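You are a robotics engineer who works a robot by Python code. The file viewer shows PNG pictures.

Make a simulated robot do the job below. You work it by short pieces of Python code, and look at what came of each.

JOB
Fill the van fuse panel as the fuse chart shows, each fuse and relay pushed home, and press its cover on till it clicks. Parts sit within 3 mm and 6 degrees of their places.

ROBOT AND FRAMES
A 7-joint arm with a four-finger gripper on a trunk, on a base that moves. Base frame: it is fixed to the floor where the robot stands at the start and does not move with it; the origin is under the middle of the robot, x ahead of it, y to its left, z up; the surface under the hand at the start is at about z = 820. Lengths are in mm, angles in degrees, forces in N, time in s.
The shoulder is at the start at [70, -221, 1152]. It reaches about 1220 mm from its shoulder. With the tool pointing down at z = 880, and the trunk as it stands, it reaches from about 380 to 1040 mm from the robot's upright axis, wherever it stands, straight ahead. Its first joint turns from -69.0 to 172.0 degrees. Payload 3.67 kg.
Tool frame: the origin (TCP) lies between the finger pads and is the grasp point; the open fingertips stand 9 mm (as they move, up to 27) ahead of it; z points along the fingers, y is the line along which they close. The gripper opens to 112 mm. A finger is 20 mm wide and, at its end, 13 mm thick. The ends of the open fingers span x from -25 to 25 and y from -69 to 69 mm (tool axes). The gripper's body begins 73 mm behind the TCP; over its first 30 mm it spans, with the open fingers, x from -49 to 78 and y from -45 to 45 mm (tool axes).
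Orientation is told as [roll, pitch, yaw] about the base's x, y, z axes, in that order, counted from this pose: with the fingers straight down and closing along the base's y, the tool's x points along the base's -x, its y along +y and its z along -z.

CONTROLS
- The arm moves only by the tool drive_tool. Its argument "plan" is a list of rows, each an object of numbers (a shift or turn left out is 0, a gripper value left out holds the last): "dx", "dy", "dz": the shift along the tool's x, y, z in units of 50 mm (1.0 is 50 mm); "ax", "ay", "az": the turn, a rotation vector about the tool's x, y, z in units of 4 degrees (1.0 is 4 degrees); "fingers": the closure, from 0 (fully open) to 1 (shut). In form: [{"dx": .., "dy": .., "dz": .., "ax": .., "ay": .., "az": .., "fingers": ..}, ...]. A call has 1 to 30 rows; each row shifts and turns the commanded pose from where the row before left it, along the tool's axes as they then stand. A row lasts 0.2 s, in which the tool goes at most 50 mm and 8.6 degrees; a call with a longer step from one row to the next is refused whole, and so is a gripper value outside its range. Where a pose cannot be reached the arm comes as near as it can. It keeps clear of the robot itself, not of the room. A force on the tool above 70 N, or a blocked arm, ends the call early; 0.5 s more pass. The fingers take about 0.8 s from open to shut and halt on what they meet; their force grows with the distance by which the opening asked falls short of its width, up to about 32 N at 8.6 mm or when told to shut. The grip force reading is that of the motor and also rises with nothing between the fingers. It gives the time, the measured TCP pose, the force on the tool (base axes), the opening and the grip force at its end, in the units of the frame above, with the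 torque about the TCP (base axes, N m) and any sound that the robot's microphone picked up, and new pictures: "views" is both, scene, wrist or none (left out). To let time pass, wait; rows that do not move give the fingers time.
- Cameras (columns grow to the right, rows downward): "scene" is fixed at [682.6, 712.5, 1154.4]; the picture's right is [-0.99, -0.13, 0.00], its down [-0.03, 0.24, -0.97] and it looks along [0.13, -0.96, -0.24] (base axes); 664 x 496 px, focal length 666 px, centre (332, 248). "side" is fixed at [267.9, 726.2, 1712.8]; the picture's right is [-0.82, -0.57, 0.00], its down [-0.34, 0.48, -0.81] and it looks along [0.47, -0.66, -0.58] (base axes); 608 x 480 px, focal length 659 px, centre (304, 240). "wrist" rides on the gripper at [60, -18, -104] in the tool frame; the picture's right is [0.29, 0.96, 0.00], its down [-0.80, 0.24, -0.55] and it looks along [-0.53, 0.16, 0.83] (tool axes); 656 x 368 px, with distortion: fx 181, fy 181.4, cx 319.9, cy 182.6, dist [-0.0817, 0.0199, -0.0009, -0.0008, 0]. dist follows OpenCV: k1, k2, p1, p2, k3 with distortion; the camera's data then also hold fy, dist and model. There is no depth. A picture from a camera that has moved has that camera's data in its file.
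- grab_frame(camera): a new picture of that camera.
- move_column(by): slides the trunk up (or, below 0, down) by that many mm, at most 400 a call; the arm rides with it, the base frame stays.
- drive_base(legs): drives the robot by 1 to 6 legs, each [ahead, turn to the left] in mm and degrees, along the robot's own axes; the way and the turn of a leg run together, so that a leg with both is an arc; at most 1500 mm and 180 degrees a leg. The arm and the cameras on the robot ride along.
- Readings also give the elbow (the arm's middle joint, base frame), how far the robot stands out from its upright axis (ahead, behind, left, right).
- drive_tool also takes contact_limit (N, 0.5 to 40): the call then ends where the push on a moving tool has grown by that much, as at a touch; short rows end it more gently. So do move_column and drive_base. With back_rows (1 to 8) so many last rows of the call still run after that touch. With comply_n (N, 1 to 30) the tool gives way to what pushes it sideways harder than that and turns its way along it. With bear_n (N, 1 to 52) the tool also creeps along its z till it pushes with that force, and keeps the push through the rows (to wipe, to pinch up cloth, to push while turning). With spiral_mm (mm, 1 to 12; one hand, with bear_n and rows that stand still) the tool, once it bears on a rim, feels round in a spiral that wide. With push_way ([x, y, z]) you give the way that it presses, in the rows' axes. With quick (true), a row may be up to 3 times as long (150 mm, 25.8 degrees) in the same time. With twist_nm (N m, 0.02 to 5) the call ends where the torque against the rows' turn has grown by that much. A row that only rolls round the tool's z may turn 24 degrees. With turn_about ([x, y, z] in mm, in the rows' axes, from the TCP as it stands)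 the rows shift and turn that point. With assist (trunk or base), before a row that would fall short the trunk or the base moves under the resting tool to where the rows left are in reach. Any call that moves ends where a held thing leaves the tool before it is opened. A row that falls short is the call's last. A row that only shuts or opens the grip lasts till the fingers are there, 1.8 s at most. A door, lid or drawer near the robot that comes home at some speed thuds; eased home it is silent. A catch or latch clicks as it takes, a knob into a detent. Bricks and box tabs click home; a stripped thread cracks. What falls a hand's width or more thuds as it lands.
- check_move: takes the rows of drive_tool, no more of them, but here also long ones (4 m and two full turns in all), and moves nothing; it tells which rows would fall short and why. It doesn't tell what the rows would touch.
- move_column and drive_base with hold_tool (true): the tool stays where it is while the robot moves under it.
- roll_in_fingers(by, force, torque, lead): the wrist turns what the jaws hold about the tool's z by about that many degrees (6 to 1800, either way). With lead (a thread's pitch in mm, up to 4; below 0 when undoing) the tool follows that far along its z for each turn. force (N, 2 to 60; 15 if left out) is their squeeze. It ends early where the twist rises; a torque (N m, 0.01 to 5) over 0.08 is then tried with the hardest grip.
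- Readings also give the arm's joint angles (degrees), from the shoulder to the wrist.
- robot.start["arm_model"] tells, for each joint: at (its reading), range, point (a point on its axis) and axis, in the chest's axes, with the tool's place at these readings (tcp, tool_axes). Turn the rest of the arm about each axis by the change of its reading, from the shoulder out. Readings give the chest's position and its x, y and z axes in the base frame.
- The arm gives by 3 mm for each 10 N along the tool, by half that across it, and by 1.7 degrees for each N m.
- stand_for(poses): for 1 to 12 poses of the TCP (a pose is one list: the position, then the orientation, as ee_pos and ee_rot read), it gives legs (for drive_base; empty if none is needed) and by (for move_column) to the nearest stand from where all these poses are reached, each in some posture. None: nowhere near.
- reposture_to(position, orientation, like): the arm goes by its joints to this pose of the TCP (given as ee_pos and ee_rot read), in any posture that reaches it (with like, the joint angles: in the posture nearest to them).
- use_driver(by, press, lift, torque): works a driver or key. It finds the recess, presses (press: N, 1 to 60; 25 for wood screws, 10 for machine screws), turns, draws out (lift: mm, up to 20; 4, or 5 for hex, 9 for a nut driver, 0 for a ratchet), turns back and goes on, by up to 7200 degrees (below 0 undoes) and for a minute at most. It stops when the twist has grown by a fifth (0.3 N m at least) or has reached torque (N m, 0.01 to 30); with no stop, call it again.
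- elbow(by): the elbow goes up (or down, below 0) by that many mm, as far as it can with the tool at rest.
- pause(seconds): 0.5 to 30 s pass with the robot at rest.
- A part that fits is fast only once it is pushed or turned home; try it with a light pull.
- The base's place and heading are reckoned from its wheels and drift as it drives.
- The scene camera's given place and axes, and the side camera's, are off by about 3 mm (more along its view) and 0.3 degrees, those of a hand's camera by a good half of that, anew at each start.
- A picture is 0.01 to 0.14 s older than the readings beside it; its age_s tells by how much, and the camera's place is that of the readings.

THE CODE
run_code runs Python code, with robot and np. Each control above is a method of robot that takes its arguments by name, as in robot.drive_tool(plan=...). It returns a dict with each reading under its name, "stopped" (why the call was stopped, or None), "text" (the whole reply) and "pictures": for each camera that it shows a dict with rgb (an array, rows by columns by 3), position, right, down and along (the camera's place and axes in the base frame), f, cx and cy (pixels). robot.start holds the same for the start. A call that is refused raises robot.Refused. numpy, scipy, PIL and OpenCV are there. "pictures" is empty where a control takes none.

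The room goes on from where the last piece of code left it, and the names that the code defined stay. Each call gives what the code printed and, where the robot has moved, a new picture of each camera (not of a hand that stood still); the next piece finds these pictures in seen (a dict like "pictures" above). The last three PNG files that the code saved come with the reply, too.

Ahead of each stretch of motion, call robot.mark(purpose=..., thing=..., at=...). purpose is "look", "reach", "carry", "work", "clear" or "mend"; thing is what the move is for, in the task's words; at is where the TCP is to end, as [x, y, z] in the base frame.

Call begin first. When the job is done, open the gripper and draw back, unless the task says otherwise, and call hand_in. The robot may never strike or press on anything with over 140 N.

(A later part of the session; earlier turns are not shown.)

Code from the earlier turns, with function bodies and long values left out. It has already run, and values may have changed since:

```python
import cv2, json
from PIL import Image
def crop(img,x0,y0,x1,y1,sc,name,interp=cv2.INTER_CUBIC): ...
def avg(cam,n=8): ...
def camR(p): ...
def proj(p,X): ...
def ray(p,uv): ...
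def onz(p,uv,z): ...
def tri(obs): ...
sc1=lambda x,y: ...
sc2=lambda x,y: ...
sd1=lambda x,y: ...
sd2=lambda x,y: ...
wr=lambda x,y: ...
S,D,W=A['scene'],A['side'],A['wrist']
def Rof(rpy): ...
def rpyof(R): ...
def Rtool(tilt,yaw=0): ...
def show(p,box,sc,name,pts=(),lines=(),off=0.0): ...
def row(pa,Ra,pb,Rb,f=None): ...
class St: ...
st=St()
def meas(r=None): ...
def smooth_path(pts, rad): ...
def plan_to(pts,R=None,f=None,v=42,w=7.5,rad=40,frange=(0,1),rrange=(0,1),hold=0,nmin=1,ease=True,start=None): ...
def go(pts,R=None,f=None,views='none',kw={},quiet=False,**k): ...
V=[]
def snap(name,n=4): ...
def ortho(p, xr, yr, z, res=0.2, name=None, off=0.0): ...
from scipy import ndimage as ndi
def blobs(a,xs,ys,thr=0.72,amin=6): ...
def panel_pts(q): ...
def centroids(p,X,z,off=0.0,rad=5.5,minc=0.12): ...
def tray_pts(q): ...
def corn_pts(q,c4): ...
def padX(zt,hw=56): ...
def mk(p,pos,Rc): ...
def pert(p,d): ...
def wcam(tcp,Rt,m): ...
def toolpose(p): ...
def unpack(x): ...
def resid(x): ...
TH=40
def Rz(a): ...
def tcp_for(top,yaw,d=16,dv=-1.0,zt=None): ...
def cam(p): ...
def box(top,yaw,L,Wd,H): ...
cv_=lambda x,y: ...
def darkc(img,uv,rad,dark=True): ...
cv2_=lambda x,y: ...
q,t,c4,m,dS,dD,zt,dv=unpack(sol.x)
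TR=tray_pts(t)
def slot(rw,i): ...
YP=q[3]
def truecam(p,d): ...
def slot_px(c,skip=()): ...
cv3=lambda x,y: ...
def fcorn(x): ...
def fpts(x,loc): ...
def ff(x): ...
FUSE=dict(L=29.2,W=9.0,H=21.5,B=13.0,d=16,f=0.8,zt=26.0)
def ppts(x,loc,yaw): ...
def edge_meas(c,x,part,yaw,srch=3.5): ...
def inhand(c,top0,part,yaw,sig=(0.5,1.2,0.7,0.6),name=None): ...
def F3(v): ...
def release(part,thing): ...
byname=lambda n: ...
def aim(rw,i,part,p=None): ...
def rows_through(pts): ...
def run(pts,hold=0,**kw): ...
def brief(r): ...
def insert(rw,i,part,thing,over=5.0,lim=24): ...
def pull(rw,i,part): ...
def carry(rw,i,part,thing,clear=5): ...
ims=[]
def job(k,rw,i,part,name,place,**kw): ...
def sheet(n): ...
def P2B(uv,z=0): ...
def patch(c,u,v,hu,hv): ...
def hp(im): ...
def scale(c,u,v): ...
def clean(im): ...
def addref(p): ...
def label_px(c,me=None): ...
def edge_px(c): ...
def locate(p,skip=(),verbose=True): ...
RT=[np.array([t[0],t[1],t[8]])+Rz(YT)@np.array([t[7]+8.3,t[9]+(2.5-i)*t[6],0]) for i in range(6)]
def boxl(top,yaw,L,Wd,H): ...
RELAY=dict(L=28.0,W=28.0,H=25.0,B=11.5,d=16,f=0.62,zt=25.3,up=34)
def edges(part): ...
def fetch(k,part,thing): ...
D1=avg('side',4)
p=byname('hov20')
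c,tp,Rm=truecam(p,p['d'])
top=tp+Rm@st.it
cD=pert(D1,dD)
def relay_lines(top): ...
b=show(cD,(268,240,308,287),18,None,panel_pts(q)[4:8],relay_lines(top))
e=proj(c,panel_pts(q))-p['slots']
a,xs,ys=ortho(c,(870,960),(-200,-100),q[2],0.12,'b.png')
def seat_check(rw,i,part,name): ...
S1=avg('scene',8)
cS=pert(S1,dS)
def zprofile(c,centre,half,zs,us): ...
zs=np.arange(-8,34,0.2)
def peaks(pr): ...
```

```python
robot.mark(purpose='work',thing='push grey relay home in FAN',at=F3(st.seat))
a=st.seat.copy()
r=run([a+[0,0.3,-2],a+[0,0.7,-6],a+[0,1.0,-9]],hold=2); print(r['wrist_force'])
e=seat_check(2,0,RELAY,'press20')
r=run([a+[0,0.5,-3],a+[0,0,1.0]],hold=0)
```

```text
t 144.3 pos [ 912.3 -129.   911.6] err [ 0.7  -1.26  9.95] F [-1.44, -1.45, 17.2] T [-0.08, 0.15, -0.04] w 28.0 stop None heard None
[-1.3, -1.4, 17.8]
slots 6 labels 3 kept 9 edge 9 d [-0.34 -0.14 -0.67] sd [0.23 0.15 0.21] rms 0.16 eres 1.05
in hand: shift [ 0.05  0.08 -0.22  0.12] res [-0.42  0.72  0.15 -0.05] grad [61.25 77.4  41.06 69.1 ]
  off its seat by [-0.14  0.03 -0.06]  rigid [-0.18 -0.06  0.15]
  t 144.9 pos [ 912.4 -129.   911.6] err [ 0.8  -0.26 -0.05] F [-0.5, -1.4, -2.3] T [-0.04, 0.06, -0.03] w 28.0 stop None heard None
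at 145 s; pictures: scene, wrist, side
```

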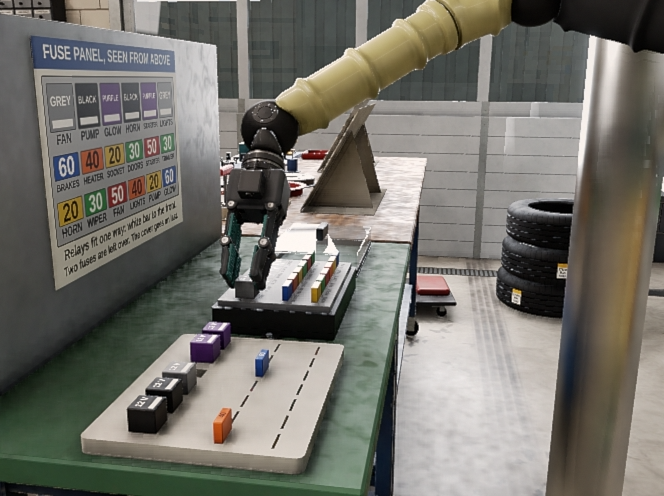

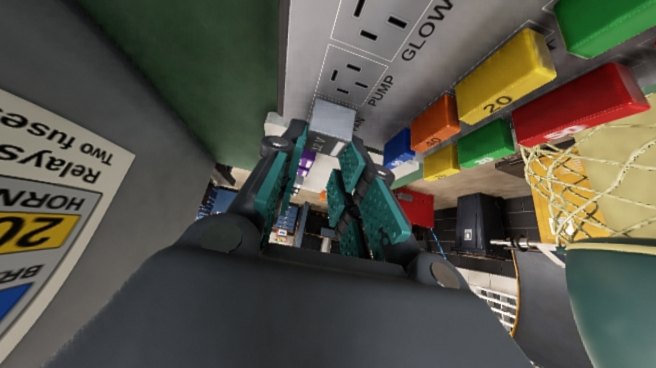

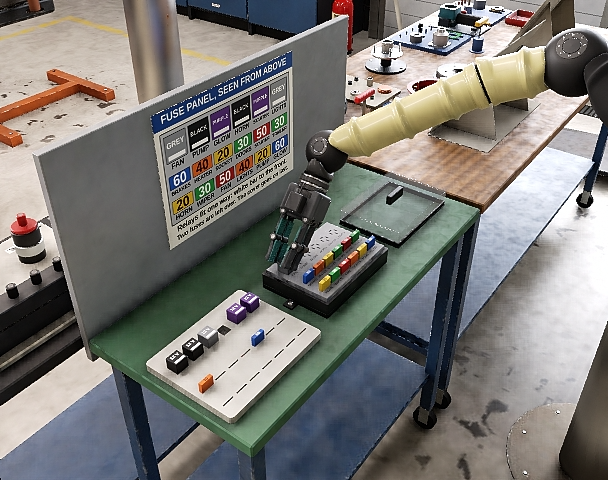

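```python
S1=avg('scene',8); cS=pert(S1,dS); cS['rgb']=S1['rgb']
print('relay seat',[(float(a),float(b)) for a,b in peaks(zprofile(cS,slot(2,0),14,zs,np.linspace(-8,8,9)))])
p=byname('press20'); c,tp,Rm=truecam(p,p['d']); top=slot(2,0)+[0,0,25]
it_true=Rm.T@(top-tp); Es=[]
for nm in ['hov20','seat20','press20']:
    pp=byname(nm); cc,tp_,Rm_=truecam(pp,pp['d']); E=edge_meas(cc,np.r_[tp_+Rm_@it_true,0],RELAY,YP); Es.append([e[4] for e in E.values()]); print(nm,np.array(Es[-1]))
RELAY['eb']=dict(zip(E.keys(),np.mean(Es,0))); print(it_true,RELAY['it']); RELAY['it']=it_true; RELAY['zg']=toolpose(byname('grip17'))[0][2]-0.4
for nm in ['hov20','seat20']: addref(byname(nm))
st.held=(RELAY,'grey relay in FAN'); biasP=np.array([0.9,-0.4,-0.5]); n0=len(ims)
def carry(rw,i,part,thing,clear=6):
    st.zg=toolpose(V[-1])[0][2]
    top=slot(rw,i)+[0,0,part['H']]; R=Rtool(TH,YP); gp=top-R@part['it']
    robot.mark(purpose='carry',thing=thing,at=F3(gp))
    hov=gp+[0,0,part['B']+clear]-biasP; a_=st.p.copy(); zc=gp[2]+part['B']+part.get('up',33)
    r=go([np.r_[a_[:2],zc],np.r_[hov[:2],zc],hov],R,rad=20,hold=1)
    assert r['stopped'] is None and abs(r['grip_width']-part['W'])<2.5
    return aim(rw,i,part)
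try:
    job(15,2,1,RELAY,'black relay','PUMP',over=9.5,lim=28)
    job(19,2,2,RELAY,'purple relay','GLOW',over=9.5,lim=28)
finally: sheet(len(ims)-n0)
```

```text
relay seat [(-5.0, 2.2), (-2.0, 1.3), (0.4, 4.5), (3.4, 1.5), (21.8, 1.1), (25.2, 22.0), (29.6, 3.2), (33.0, 3.7)]
hov20 [ 0.81 -0.18 -1.26  0.71]
seat20 [ 0.87 -0.12 -1.17  0.46]
press20 [ 0.98 -0.14 -1.14  0.51]
[16.04 -0.18 13.44] [14.39  0.09 13.94]
== black relay PUMP
  t 148.2 pos [926.5 140.3 882. ] err [0.71 0.38 0.54] F [0.5, 0.0, -0.5] T [-0.01, 0.03, 0.03] w 42.8 stop None heard None
  t 148.8 pos [926.1 140.7 881.8] err [0.31 0.78 0.34] F [0.27, 0.02, 0.05] T [-0.05, 0.0, -0.02] w 28.0 stop None heard None
  t 151.7 pos [ 911.7 -163.3  928.6] err [ 1.17 -0.85 -0.08] F [1.6, 0.6, -0.5] T [0.0, -0.01, 0.0] w 28.0 stop None heard None
slots 5 labels 3 kept 8 edge 11 d [-0.34  0.38 -0.98] sd [0.37 0.29 0.35] rms 0.17 eres 0.78
in hand: shift [ 0.04  0.61 -0.01  0.12] res [-0.32  0.57 -0.11 -0.04] grad [20.3  48.59 84.36 59.06]
dz prior -0.11 bias [ 1.36 -0.32 -1.53] corr [-0.42 -0.72  0.  ] drop 16.36
  t 153.9 pos [ 910.7 -163.1  910.7] err [ 0.59 -0.84  7.88] F [0.38, -0.5, 16.29] T [-0.07, 0.11, 0.02] w 28.0 stop None heard snap
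  t 154.8 pos [ 910.7 -163.1  910.8] err [ 0.59  0.08 -3.42] F [2.74, 1.67, -5.94] T [0.03, -0.08, 0.02] w 28.0 stop None heard None
slots 6 labels 3 kept 9 edge 11 d [ 0.41 -0.15 -0.16] sd [0.27 0.15 0.2 ] rms 0.16 eres 0.8
in hand: shift [ 0.1  -0.31 -0.02 -0.01] res [ 0.56 -0.19 -0.94 -0.12] grad [28.58 47.61 26.93 35.46]
  off its seat by [ 0.18 -0.45 -0.27]  rigid [ 0.08 -0.13 -0.25]
== purple relay GLOW
  t 158.6 pos [922.7 -19.  881.3] err [ 1.07  0.15 -0.16] F [0.6, -1.2, -0.5] T [0.01, -0.02, 0.01] w 43.2 stop None heard None
  t 159.3 pos [922.8 -18.8 881.4] err [ 1.17  0.35 -0.06] F [0.32, -0.01, 0.12] T [-0.03, -0.01, -0.01] w 27.9 stop None heard None
  t 161.7 pos [ 911.  -196.4  928.6] err [ 1.39  0.07 -0.08] F [0.5, 0.0, 0.6] T [0.0, 0.03, 0.0] w 27.9 stop None heard None
slots 5 labels 3 kept 8 edge 11 d [-0.61  0.17 -0.35] sd [0.32 0.29 0.36] rms 0.17 eres 0.76
in hand: shift [0.04 0.25 0.6  0.17] res [ 0.01  0.48 -3.97 -0.05] grad [37.19 74.   85.4  20.36]
dz prior 0.06 bias [ 1.06 -0.36 -0.91] corr [-0.18 -0.39  0.  ] drop 17.74
  t 163.9 pos [ 909.6 -196.8  910.8] err [ 0.16 -0.86  9.36] F [-1.6, -0.11, 17.79] T [-0.02, 0.13, 0.01] w 27.9 stop None heard snap
  t 164.8 pos [ 909.7 -196.7  910.8] err [ 0.26  0.16 -2.04] F [-0.76, -1.24, -6.49] T [0.02, 0.01, -0.05] w 27.9 stop None heard None
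slots 6 labels 3 kept 9 edge 12 d [-0.2  -0.99 -0.46] sd [0.25 0.15 0.21] rms 0.18 eres 0.84
in hand: shift [-0.13  0.19  0.06  0.14] res [-0.51  0.78 -0.07  0.14] grad [25.38 65.16 26.51 27.12]
  off its seat by [-0.07  0.02 -0.08]  rigid [ 0.05 -0.17 -0.14]
at 165 s; pictures: scene, wrist, side, a.png
```

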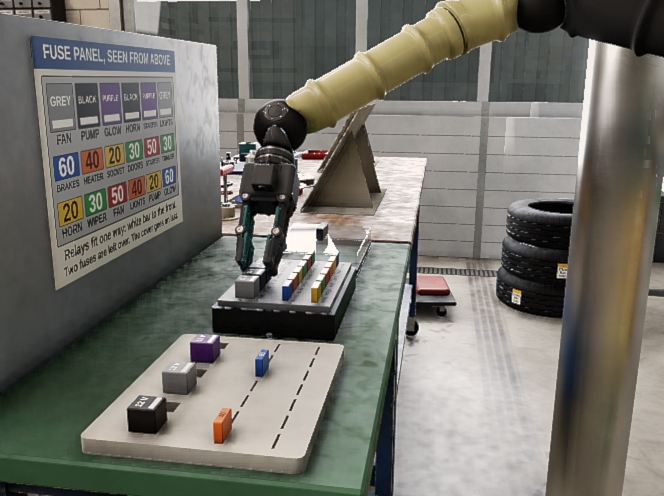

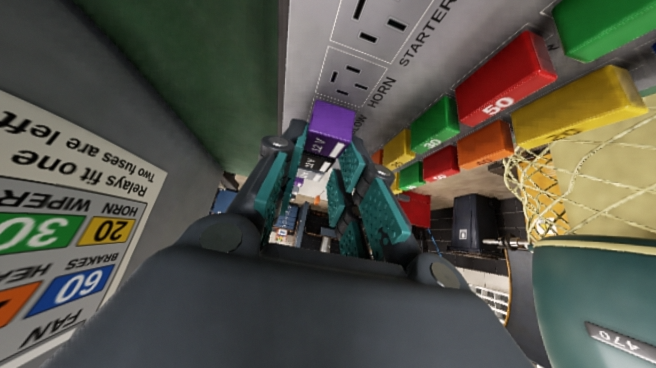

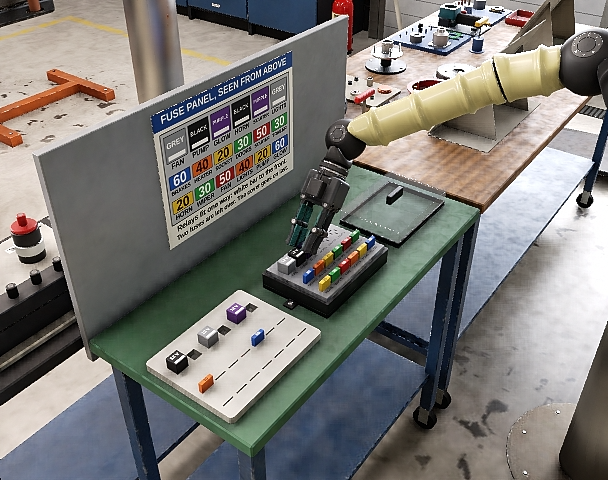

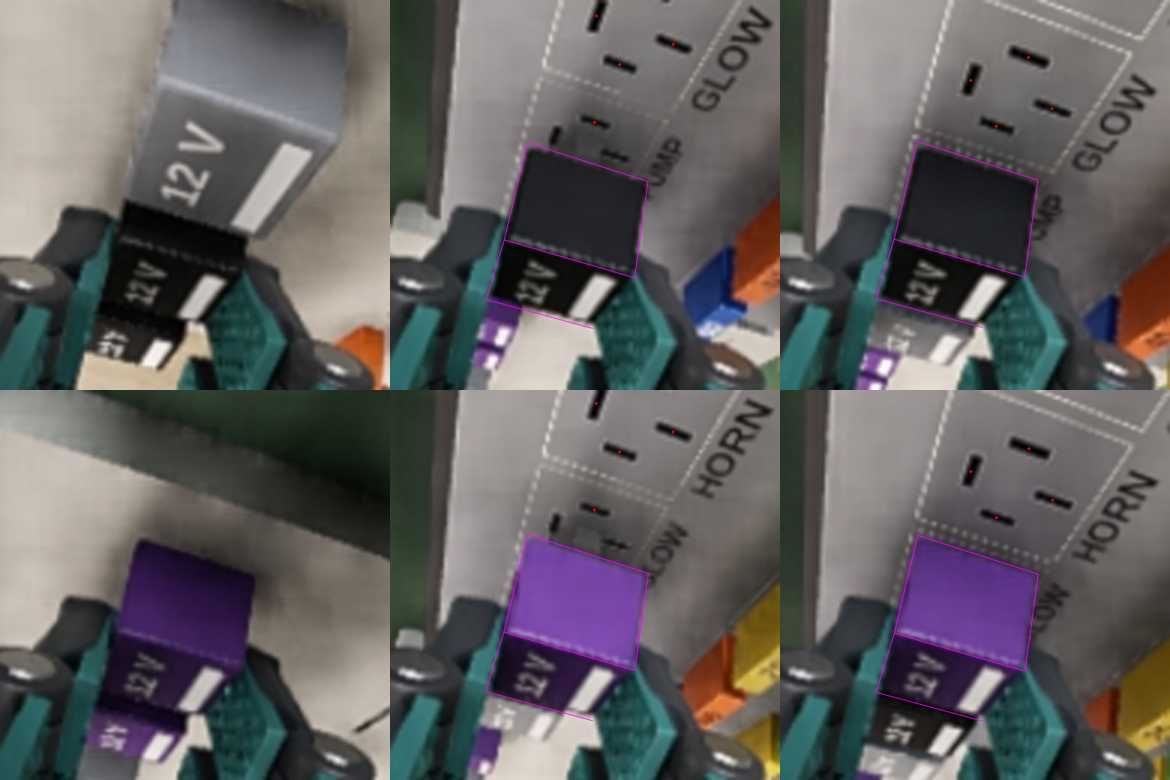

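```python
c4=c4.copy(); c4[0]+=0.55
for nm in ['hov21','seat21','hov22','seat22']: addref(byname(nm))
def pull(rw,i,part):
    zt_=st.seat[2]+(1.9 if part is FUSE else 1.0)
    r=run([np.r_[st.seat[:2],(st.p[2]*0.35+zt_*0.65)],np.r_[st.seat[:2],zt_]],hold=2)
    if r['mean force'][2]>-1.8 and abs(meas()[0][2]-st.log[-2][2]['ee_pos'][2])<0.6:
        r=run([st.p+[0,0,min(2.0,0.33*(r['mean force'][2]+3.8))]],hold=2)
    e=seat_check(rw,i,part,'seat%d%d'%(rw,i))
    assert r['mean force'][2]<-1.5 and abs(e[2])<0.7, 'not held'
    return e
biasP=np.array([1.1,0.0,-1.0]); n0=len(ims)
try:
    job(14,2,3,RELAY,'black relay','HORN',over=9.5,lim=28)
    job(18,2,4,RELAY,'purple relay','STARTER',over=9.5,lim=28)
    for nm in ['hov23','seat23','hov24','seat24']: addref(byname(nm))
    release(*st.held); st.held=None
    p=fetch(16,RELAY,'grey relay')
    im=carry(2,5,RELAY,'grey relay to LIGHTS'); Image.fromarray(im).save('b.png')
finally: sheet(len(ims)-n0)
```

```text
== black relay HORN
  t 169.5 pos [928.2 178.7 881. ] err [ 1.36 -0.98 -0.46] F [0.2, 0.5, 0.3] T [0.01, -0.04, 0.0] w 43.0 stop None heard None
  t 170.0 pos [928.7 178.8 880.8] err [ 1.86 -0.88 -0.66] F [-0.04, -0.4, 0.25] T [-0.03, 0.05, -0.03] w 27.9 stop None heard None
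  t 173.2 pos [ 909.2 -231.4  927.5] err [ 0.7  -0.51 -1.68] F [0.0, -0.2, -0.4] T [0.03, -0.02, -0.01] w 27.9 stop None heard None
slots 5 labels 3 kept 8 edge 12 d [-0.1  -0.59  0.78] sd [0.22 0.24 0.27] rms 0.12 eres 0.27
in hand: shift [0.1  0.45 0.62 0.19] res [-0.03  0.57 -5.12 -0.1 ] grad [25.65 51.18 50.7  72.76]
dz prior 0.29 bias [ 0.53 -0.64 -0.78] corr [0.44 0.09 0.  ] drop 18.63
  t 175.3 pos [ 909.6 -231.7  910.4] err [ 0.66 -1.82  9.35] F [-0.76, -0.57, 18.1] T [-0.12, 0.06, -0.03] w 27.9 stop None heard snap
  t 176.2 pos [ 909.6 -231.7  910.4] err [ 0.66 -0.9  -1.15] F [-0.76, -1.06, -1.68] T [-0.02, -0.03, -0.03] w 27.9 stop None heard None
  t 176.9 pos [ 909.7 -231.8  910.4] err [ 0.76 -1.   -1.85] F [-2.38, 0.76, -4.74] T [0.0, 0.03, 0.01] w 27.9 stop None heard None
slots 6 labels 3 kept 9 edge 12 d [ 0.17 -0.35  0.04] sd [0.21 0.13 0.17] rms 0.12 eres 0.31
in hand: shift [ 0.04 -0.22  0.06  0.09] res [ 0.32  0.2  -5.59 -0.05] grad [28.68 49.62 18.07 38.42]
  off its seat by [ 0.31 -0.62  0.11]  rigid [ 0.27 -0.4   0.05]
== purple relay STARTER
  t 181.1 pos [922.   20.7 880.1] err [-0.67  0.08 -1.36] F [-0.2, 0.9, -0.2] T [0.0, 0.0, -0.01] w 42.9 stop None heard None
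  t 181.9 pos [923.1  20.4 880.9] err [ 0.43 -0.22 -0.56] F [0.05, -0.05, -0.41] T [-0.01, 0.01, 0.0] w 27.9 stop None heard None
  t 184.5 pos [ 907.9 -266.5  927.4] err [ 0.32 -1.58 -1.78] F [-0.4, 0.0, -0.3] T [-0.01, 0.01, 0.03] w 27.9 stop None heard None
slots 6 labels 3 kept 9 edge 12 d [-0.57 -0.06  0.17] sd [0.24 0.22 0.25] rms 0.11 eres 0.3
in hand: shift [0.07 0.44 1.07 0.14] res [ 0.06  0.32 -4.64 -0.07] grad [38.15 79.31 53.78 24.79]
dz prior 0.13 bias [ 0.88 -1.28 -1.65] corr [0.17 0.76 0.  ] drop 18.05
  t 186.7 pos [ 908.3 -265.8  909.5] err [ 0.55 -2.56  7.87] F [-1.93, -0.87, 16.91] T [-0.08, 0.22, 0.01] w 27.9 stop None heard snap
  t 187.6 pos [ 908.3 -265.8  909.5] err [ 0.55 -1.64 -2.63] F [2.7, -0.81, -3.68] T [0.01, -0.04, 0.01] w 27.9 stop None heard None
slots 4 labels 2 kept 6 edge 11 d [-0.28  0.1   0.19] sd [0.17 0.24 0.26] rms 0.13 eres 0.28
in hand: shift [0.21 0.29 0.03 0.16] res [-0.44  0.73 -0.1  -0.21] grad [24.22 75.25 29.44 31.28]
  off its seat by [ 0.24  0.12 -0.1 ]  rigid [ 0.04 -0.18 -0.12]
  t 192.3 pos [925.   98.5 881.3] err [ 0.25 -1.65 -0.16] F [-0.9, 0.8, 0.1] T [0.01, -0.03, -0.01] w 42.7 stop None heard None
  t 193.0 pos [925.2  98.4 881.6] err [ 0.45 -1.75  0.14] F [0.79, -0.05, 0.54] T [-0.01, -0.07, -0.02] w 28.3 stop None heard None
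  t 196.3 pos [ 906.8 -300.7  929.3] err [ 0.13 -1.76  0.12] F [0.2, -1.0, 0.1] T [0.01, 0.03, 0.0] w 28.3 stop None heard None
slots 2 labels 1 kept 3 edge 9 d [-0.43  0.22 -0.5 ] sd [0.21 0.42 0.38] rms 0.18 eres 0.14
in hand: shift [0.44 0.7  0.99 0.12] res [ 0.18  0.15 -6.37 -0.38] grad [95.81 86.17 51.82 69.49]
dz prior -0.02 bias [ 0.52 -1.3  -1.05] corr [0.04 0.48 0.  ] drop 18.41
at 196 s; pictures: scene, wrist, side, b.png, a.png
```

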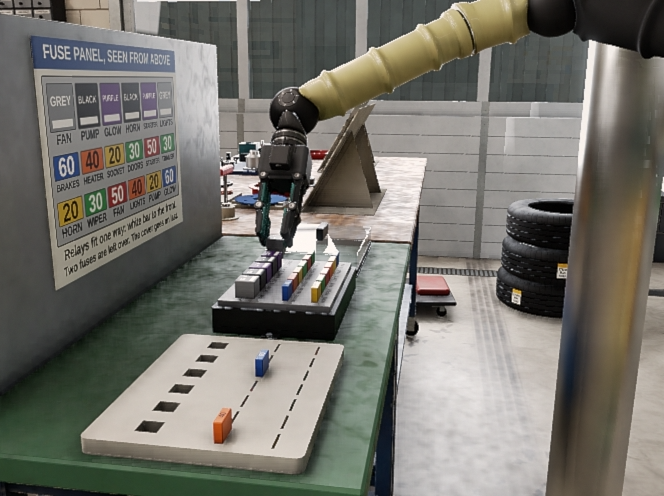

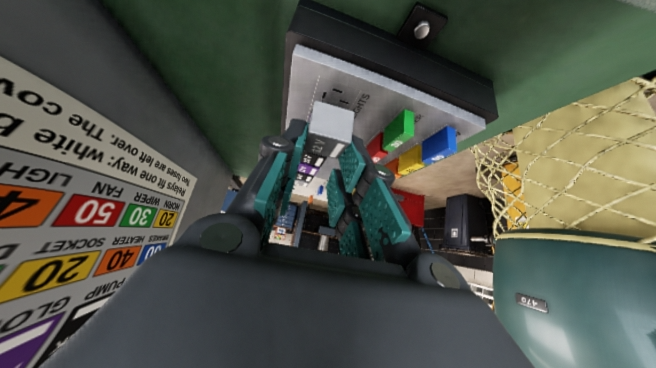

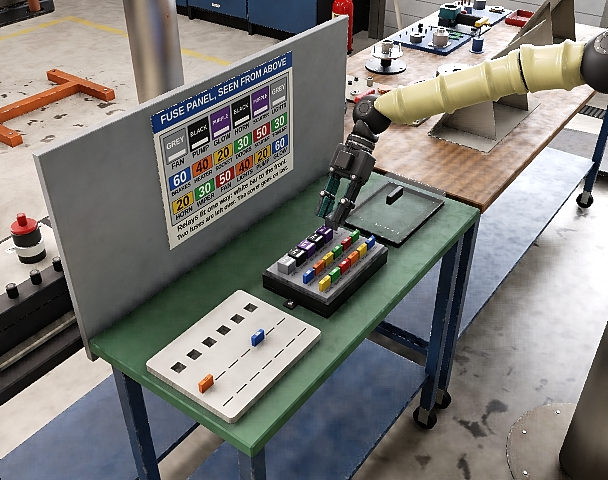

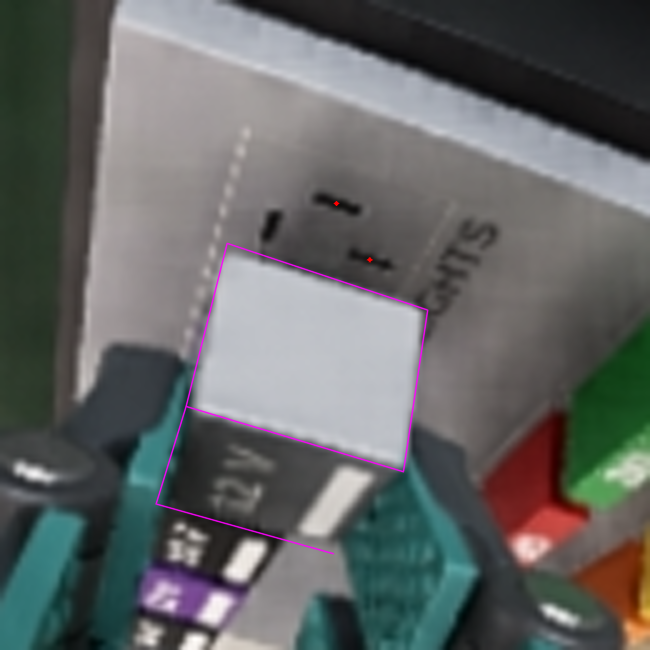

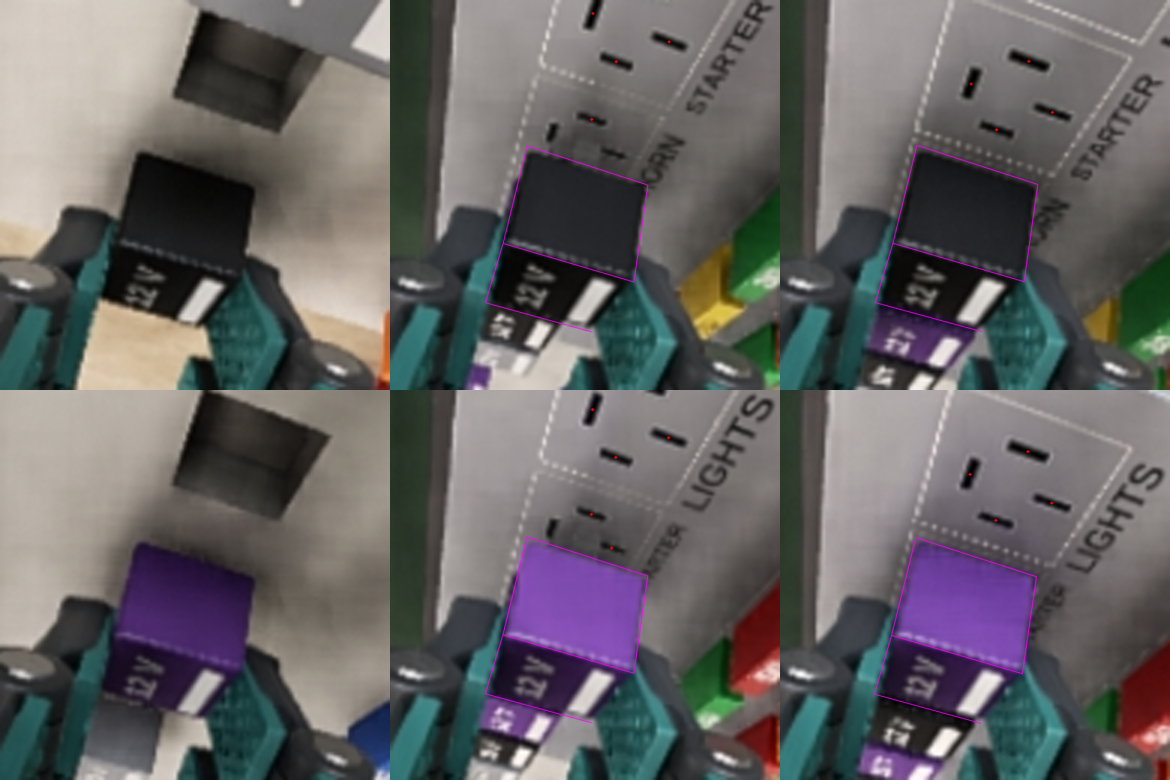

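```python
st.corr=st.corr+[0.25,0,0]
try: insert(2,5,RELAY,'push grey relay home in LIGHTS',over=9.5,lim=28)
finally:
    Image.fromarray(st.im2).save('b.png')
    D1=avg('side',6); crop(D1['rgb'],255,165,455,320,6.5,'a.png',cv2.INTER_LANCZOS4)
```

```text
t 198.5 pos [ 906.3 -300.6  911.4] err [-0.66 -3.07 10.13] F [-0.93, -0.84, 18.44] T [-0.05, 0.13, 0.02] w 28.3 stop None heard snap
  t 199.4 pos [ 906.4 -300.6  911.3] err [-0.56 -2.15 -0.47] F [-0.4, -0.77, -1.28] T [0.03, 0.04, 0.01] w 28.3 stop None heard None
  t 200.1 pos [ 906.5 -300.5  911.4] err [-0.46 -2.05 -1.2 ] F [-0.54, -1.81, -4.32] T [-0.02, 0.03, 0.02] w 28.3 stop None heard None
numpy/_core/fromnumeric.py:3860: RuntimeWarning: Mean of empty slice.
  return _methods._mean(a, axis=axis, dtype=dtype,
numpy/_core/_methods.py:144: RuntimeWarning: invalid value encountered in scalar divide
  ret = ret.dtype.type(ret / rcount)
slots 0 labels 0 kept 0 edge 8 d [-0.33  0.01 -0.07] sd [0.29 0.9  0.89] rms nan eres 0.03
in hand: shift [-0.03  0.07  0.07  0.05] res [-0.13  0.18 -0.1   0.04] grad [76.13 80.8  34.65 94.84]
  off its seat by [-0.34 -0.02  1.03]  rigid [-0.31 -0.1   0.96]
Traceback (most recent call last):
  File "code38", line 3, in <module>
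    try: insert(2,5,RELAY,'push grey relay home in LIGHTS',over=9.5,lim=28)
         ~~~~~~^^^^^^^^^^^^^^^^^^^^^^^^^^^^^^^^^^^^^^^^^^^^^^^^^^^^^^^^^^^^
  File "code22", line 38, in insert
    return pull(rw,i,part)
  File "code37", line 10, in pull
    assert r['mean force'][2]<-1.5 and abs(e[2])<0.7, 'not held'
           ^^^^^^^^^^^^^^^^^^^^^^^^^^^^^^^^^^^^^^^^^
AssertionError: not held
at 200 s; pictures: scene, wrist, side, b.png, a.png
```

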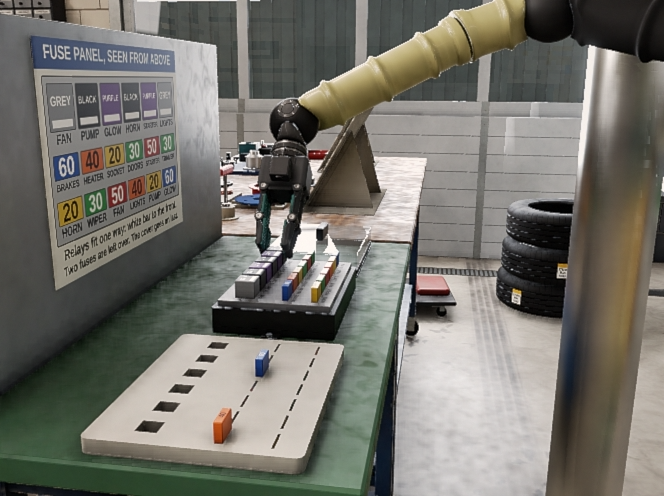

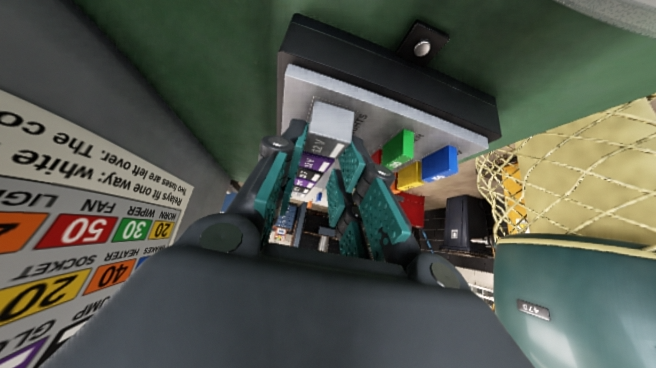

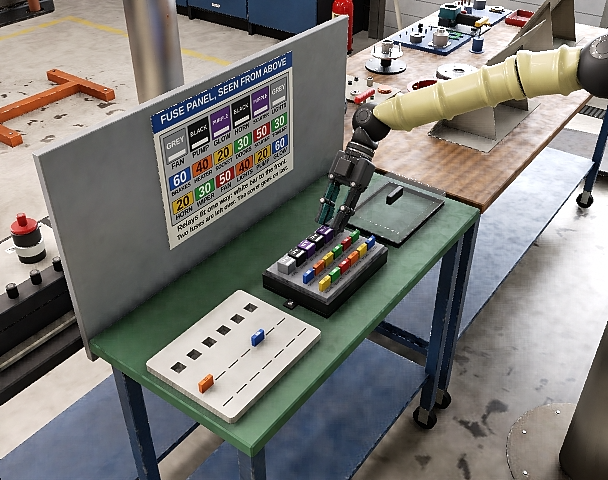

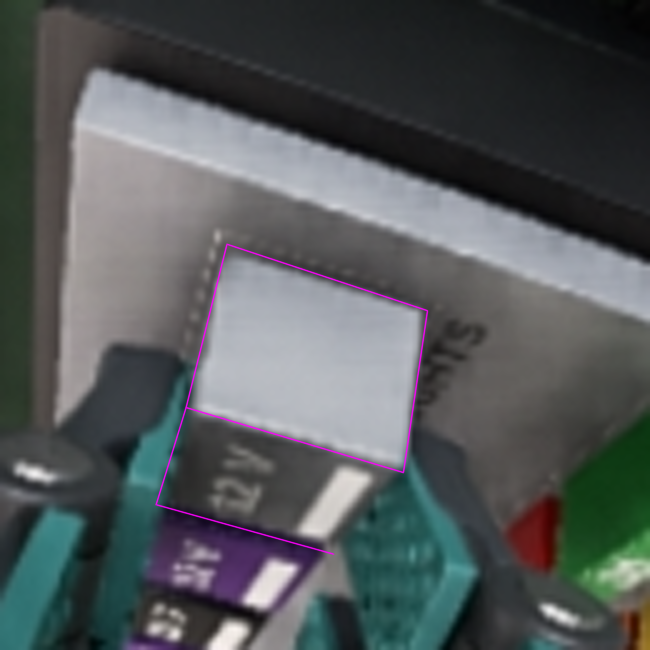

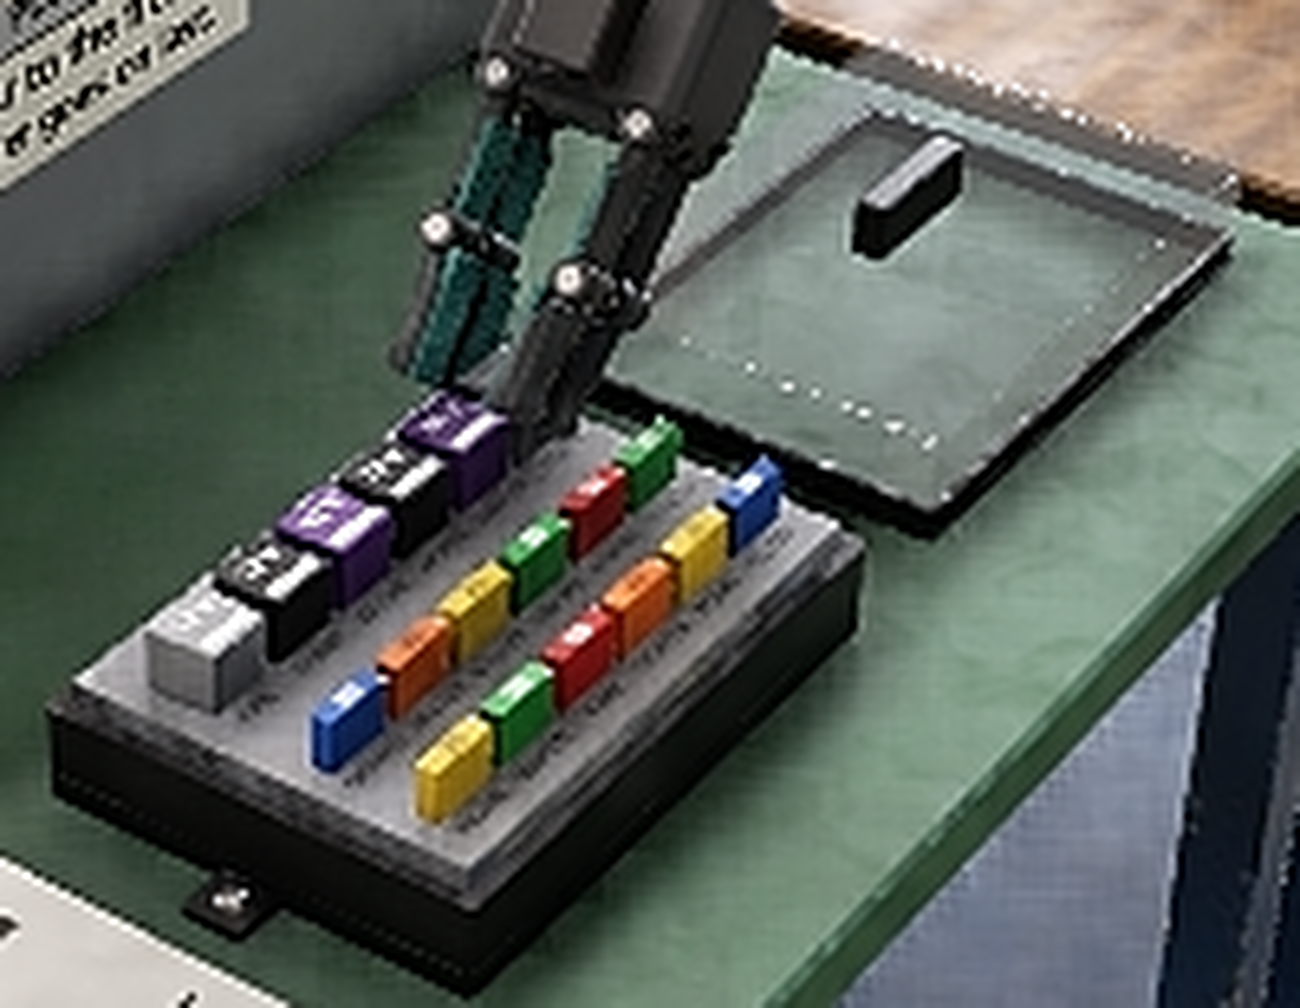

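```python
tiles=[]
for nm in ['seat20','press20','seat22','seat24','seat25']:
    pp=byname(nm); im=pp['rgb']
    a0=np.array([317.,97.5]); a1=np.array([353.,109.]); dd=(a1-a0)/np.linalg.norm(a1-a0); n=np.array([-dd[1],dd[0]])
    ts=np.arange(-9,7,.1); G=np.linspace(a0+dd*5,a1-dd*5,30)[None]+ts[:,None,None]*n
    pr=ndi.map_coordinates(im.astype(float).mean(2),[G[...,1],G[...,0]],order=3).mean(1)
    pk=[round(float(ts[i]),1) for i in range(3,len(ts)-3) if pr[i]>pr[i-1] and pr[i]>=pr[i+1] and pr[i]-min(pr[max(0,i-12)],pr[min(len(ts)-1,i+12)])>6]
    i0=np.argmin(pr[70:125])+70
    print(nm,'bright lines',pk,'dark line',round(float(ts[i0]),1))
    tiles.append(cv2.resize(im[85:120,310:362],None,fx=8,fy=8,interpolation=cv2.INTER_CUBIC))
Image.fromarray(np.vstack([np.hstack(tiles[:3]),np.hstack(tiles[3:]+[tiles[0]*0])])).save('a.png')
cS0=pert(S,dS); cD0=pert(D,dD); cW0=truecam(V[0],dv[0])[0]
for n_,o in {'handle top near':[(cS0,sc2(840,133)),(cD0,sd2(833,220))],'handle top far':[(cS0,sc2(873,88)),(cD0,sd2(908,157))],'handle bot near':[(cS0,sc2(840,213)),(cD0,sd2(830,265))],
 'box FL top':[(cS0,sc2(943,738)),(cD0,sd2(467,873))],'box FL bot':[(cS0,sc2(938,912)),(cD0,sd2(463,950))],'box BL top':[(cS0,sc2(80,682)),(cD0,sd2(73,682))],'box FR top':[(cS0,sc2(1097,402)),(cD0,sd2(832,533))],
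 'plate FL low':[(cS0,sc2(905,718)),(cD0,sd2(461,853))]}.items(): print(n_,*tri(o))
crop(D['rgb'],335,165,455,255,11,'b.png',cv2.INTER_LANCZOS4)
crop(W['rgb'],205,65,345,190,9,'c.png',cv2.INTER_LANCZOS4)
```

```text
seat20 bright lines [-7.1, -3.7, 2.3] dark line -1.2
press20 bright lines [-5.8, -2.6, 2.5] dark line -0.9
seat22 bright lines [-4.3, -1.0] dark line 0.6
seat24 bright lines [-3.3, -0.2] dark line 1.4
seat25 bright lines [-0.8, 4.5] dark line 1.0
handle top near [ 863.72 -475.71  885.15] [array([-0., -0.]), array([0. , 0.1])]
handle top far [ 863.47 -537.13  884.14] [array([0.1, 0.1]), array([-0.1, -0. ])]
handle bot near [ 863.97 -477.3   863.07] [array([-0.1, -0.1]), array([0.1, 0.1])]
box FL top [786.71 -96.71 856.53] [array([-0.1, -0.1]), array([0. , 0.1])]
box FL bot [787.5  -97.02 821.89] [array([-0.2, -0.2]), array([0.1, 0.2])]
box BL top [ 954.01 -102.57  855.96] [array([0.2, 0.1]), array([-0.1, -0.1])]
box FR top [ 780.43 -328.88  856.25] [array([0., 0.]), array([-0.,  0.])]
plate FL low [ 794.28 -103.86  857.01] [array([0.3, 0.3]), array([-0.2, -0.2])]
at 200 s; pictures: a.png, b.png, c.png
```

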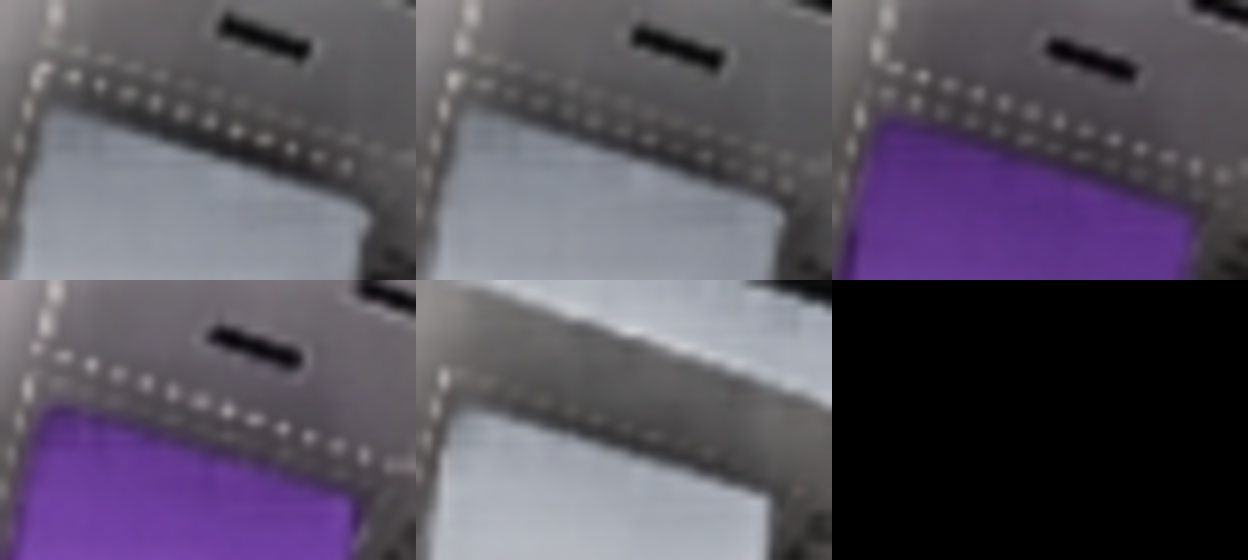

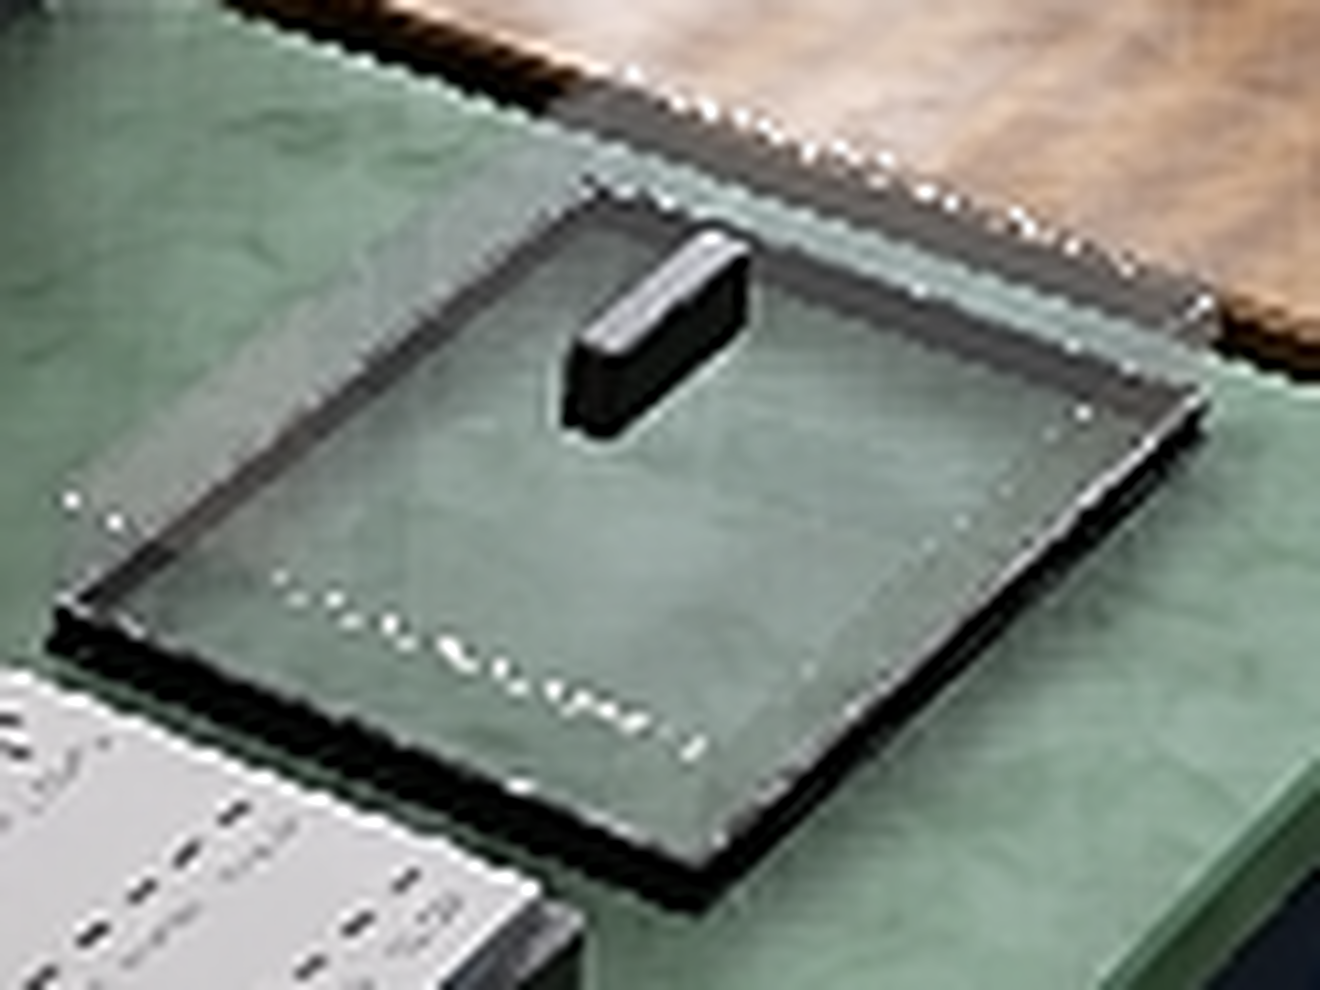

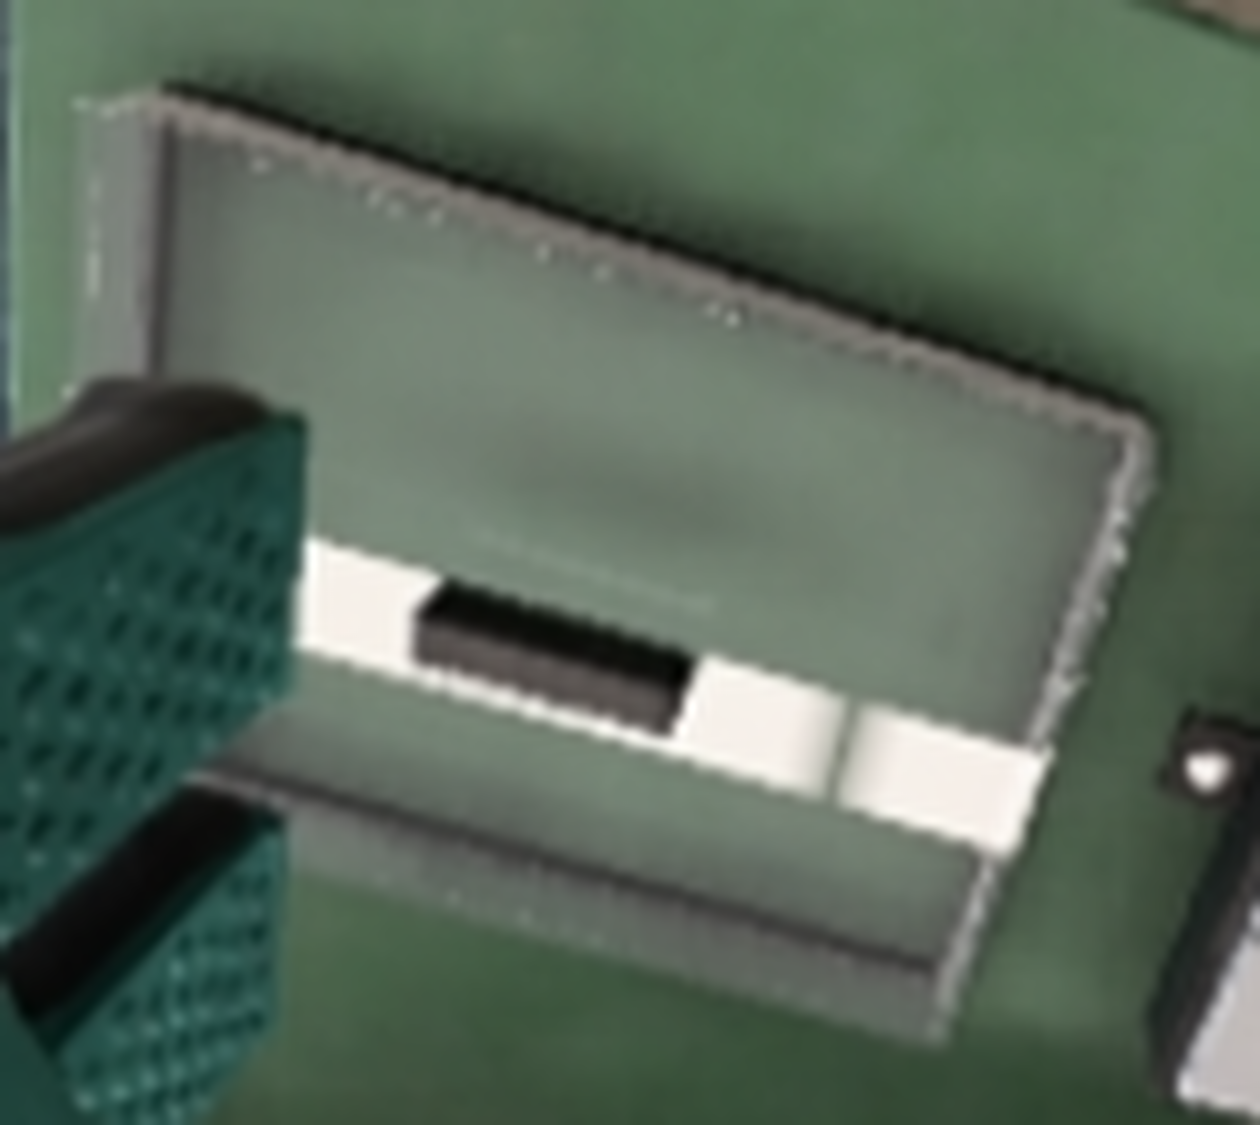

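```python
ZTAB=821.9
sdc=lambda x,y:(335+x/11,165+y/11); wrc=lambda x,y:(205+x/9-.5,65+y/9-.5)
pts={'BL':onz(cD0,sdc(45,650),ZTAB),'FL':onz(cD0,sdc(697,915),ZTAB),'FR':onz(cD0,sdc(1203,432),ZTAB),'wFR':onz(cW0,wrc(163,82),ZTAB),'wFL':onz(cW0,wrc(1150,408),ZTAB)}
for k,v in pts.items(): print(k,v)
ang=lambda a,b:np.degrees(np.arctan2(-(a-b)[0],(a-b)[1]))
print('yaw',ang(pts['FL'],pts['FR']),ang(pts['wFL'],pts['wFR']),np.degrees(np.arctan2(*(pts['BL']-pts['FL'])[[1,0]])),'centre',(pts['BL']+pts['FR'])/2)
YC=float(np.mean([ang(pts['FL'],pts['FR']),ang(pts['wFL'],pts['wFR'])]))
HC=np.array([863.6,-506.4,884.7])
release(RELAY,'grey relay in LIGHTS'); st.held=None
gC=np.array([HC[0],HC[1],863.1+4.5+26])
robot.mark(purpose='reach',thing='cover handle',at=F3(gC))
r=go([st.p+[0,0,42],gC+[0,0,55]-[0.6,-1,0],gC+[0,0,30]-[0.6,-1,0]],Rtool(0,YC),f=0.7,rad=18,frange=(0.3,1),rrange=(0.15,0.9),hold=1)
p=snap('precover'); c=cam(p)
crop(p['rgb'],150,0,520,260,3.6,'a.png')
ortho(c,(760,970),(-640,-370),ZTAB+4,0.22,'b.png');
D1=avg('side',6); crop(D1['rgb'],255,215,400,320,8,'c.png',cv2.INTER_LANCZOS4)
```

```text
BL [ 946.74 -390.71  821.9 ]
FL [ 784.06 -385.96  821.9 ]
FR [ 778.07 -615.67  821.9 ]
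wFR [ 777.77 -617.3   821.9 ]
wFL [ 784.24 -388.28  821.9 ]
yaw -1.4926150534551597 -1.619811755791363 -1.674695162490586 centre [ 862.41 -503.19  821.9 ]
  t 204.0 pos [ 864.5 -507.5  923.1] err [ 1.5 -2.1 -0.5] F [0.8, 0.5, 0.4] T [0.03, -0.03, 0.04] w 34.0 stop None heard None
at 204 s; pictures: scene, wrist, side, a.png, b.png, c.png
```

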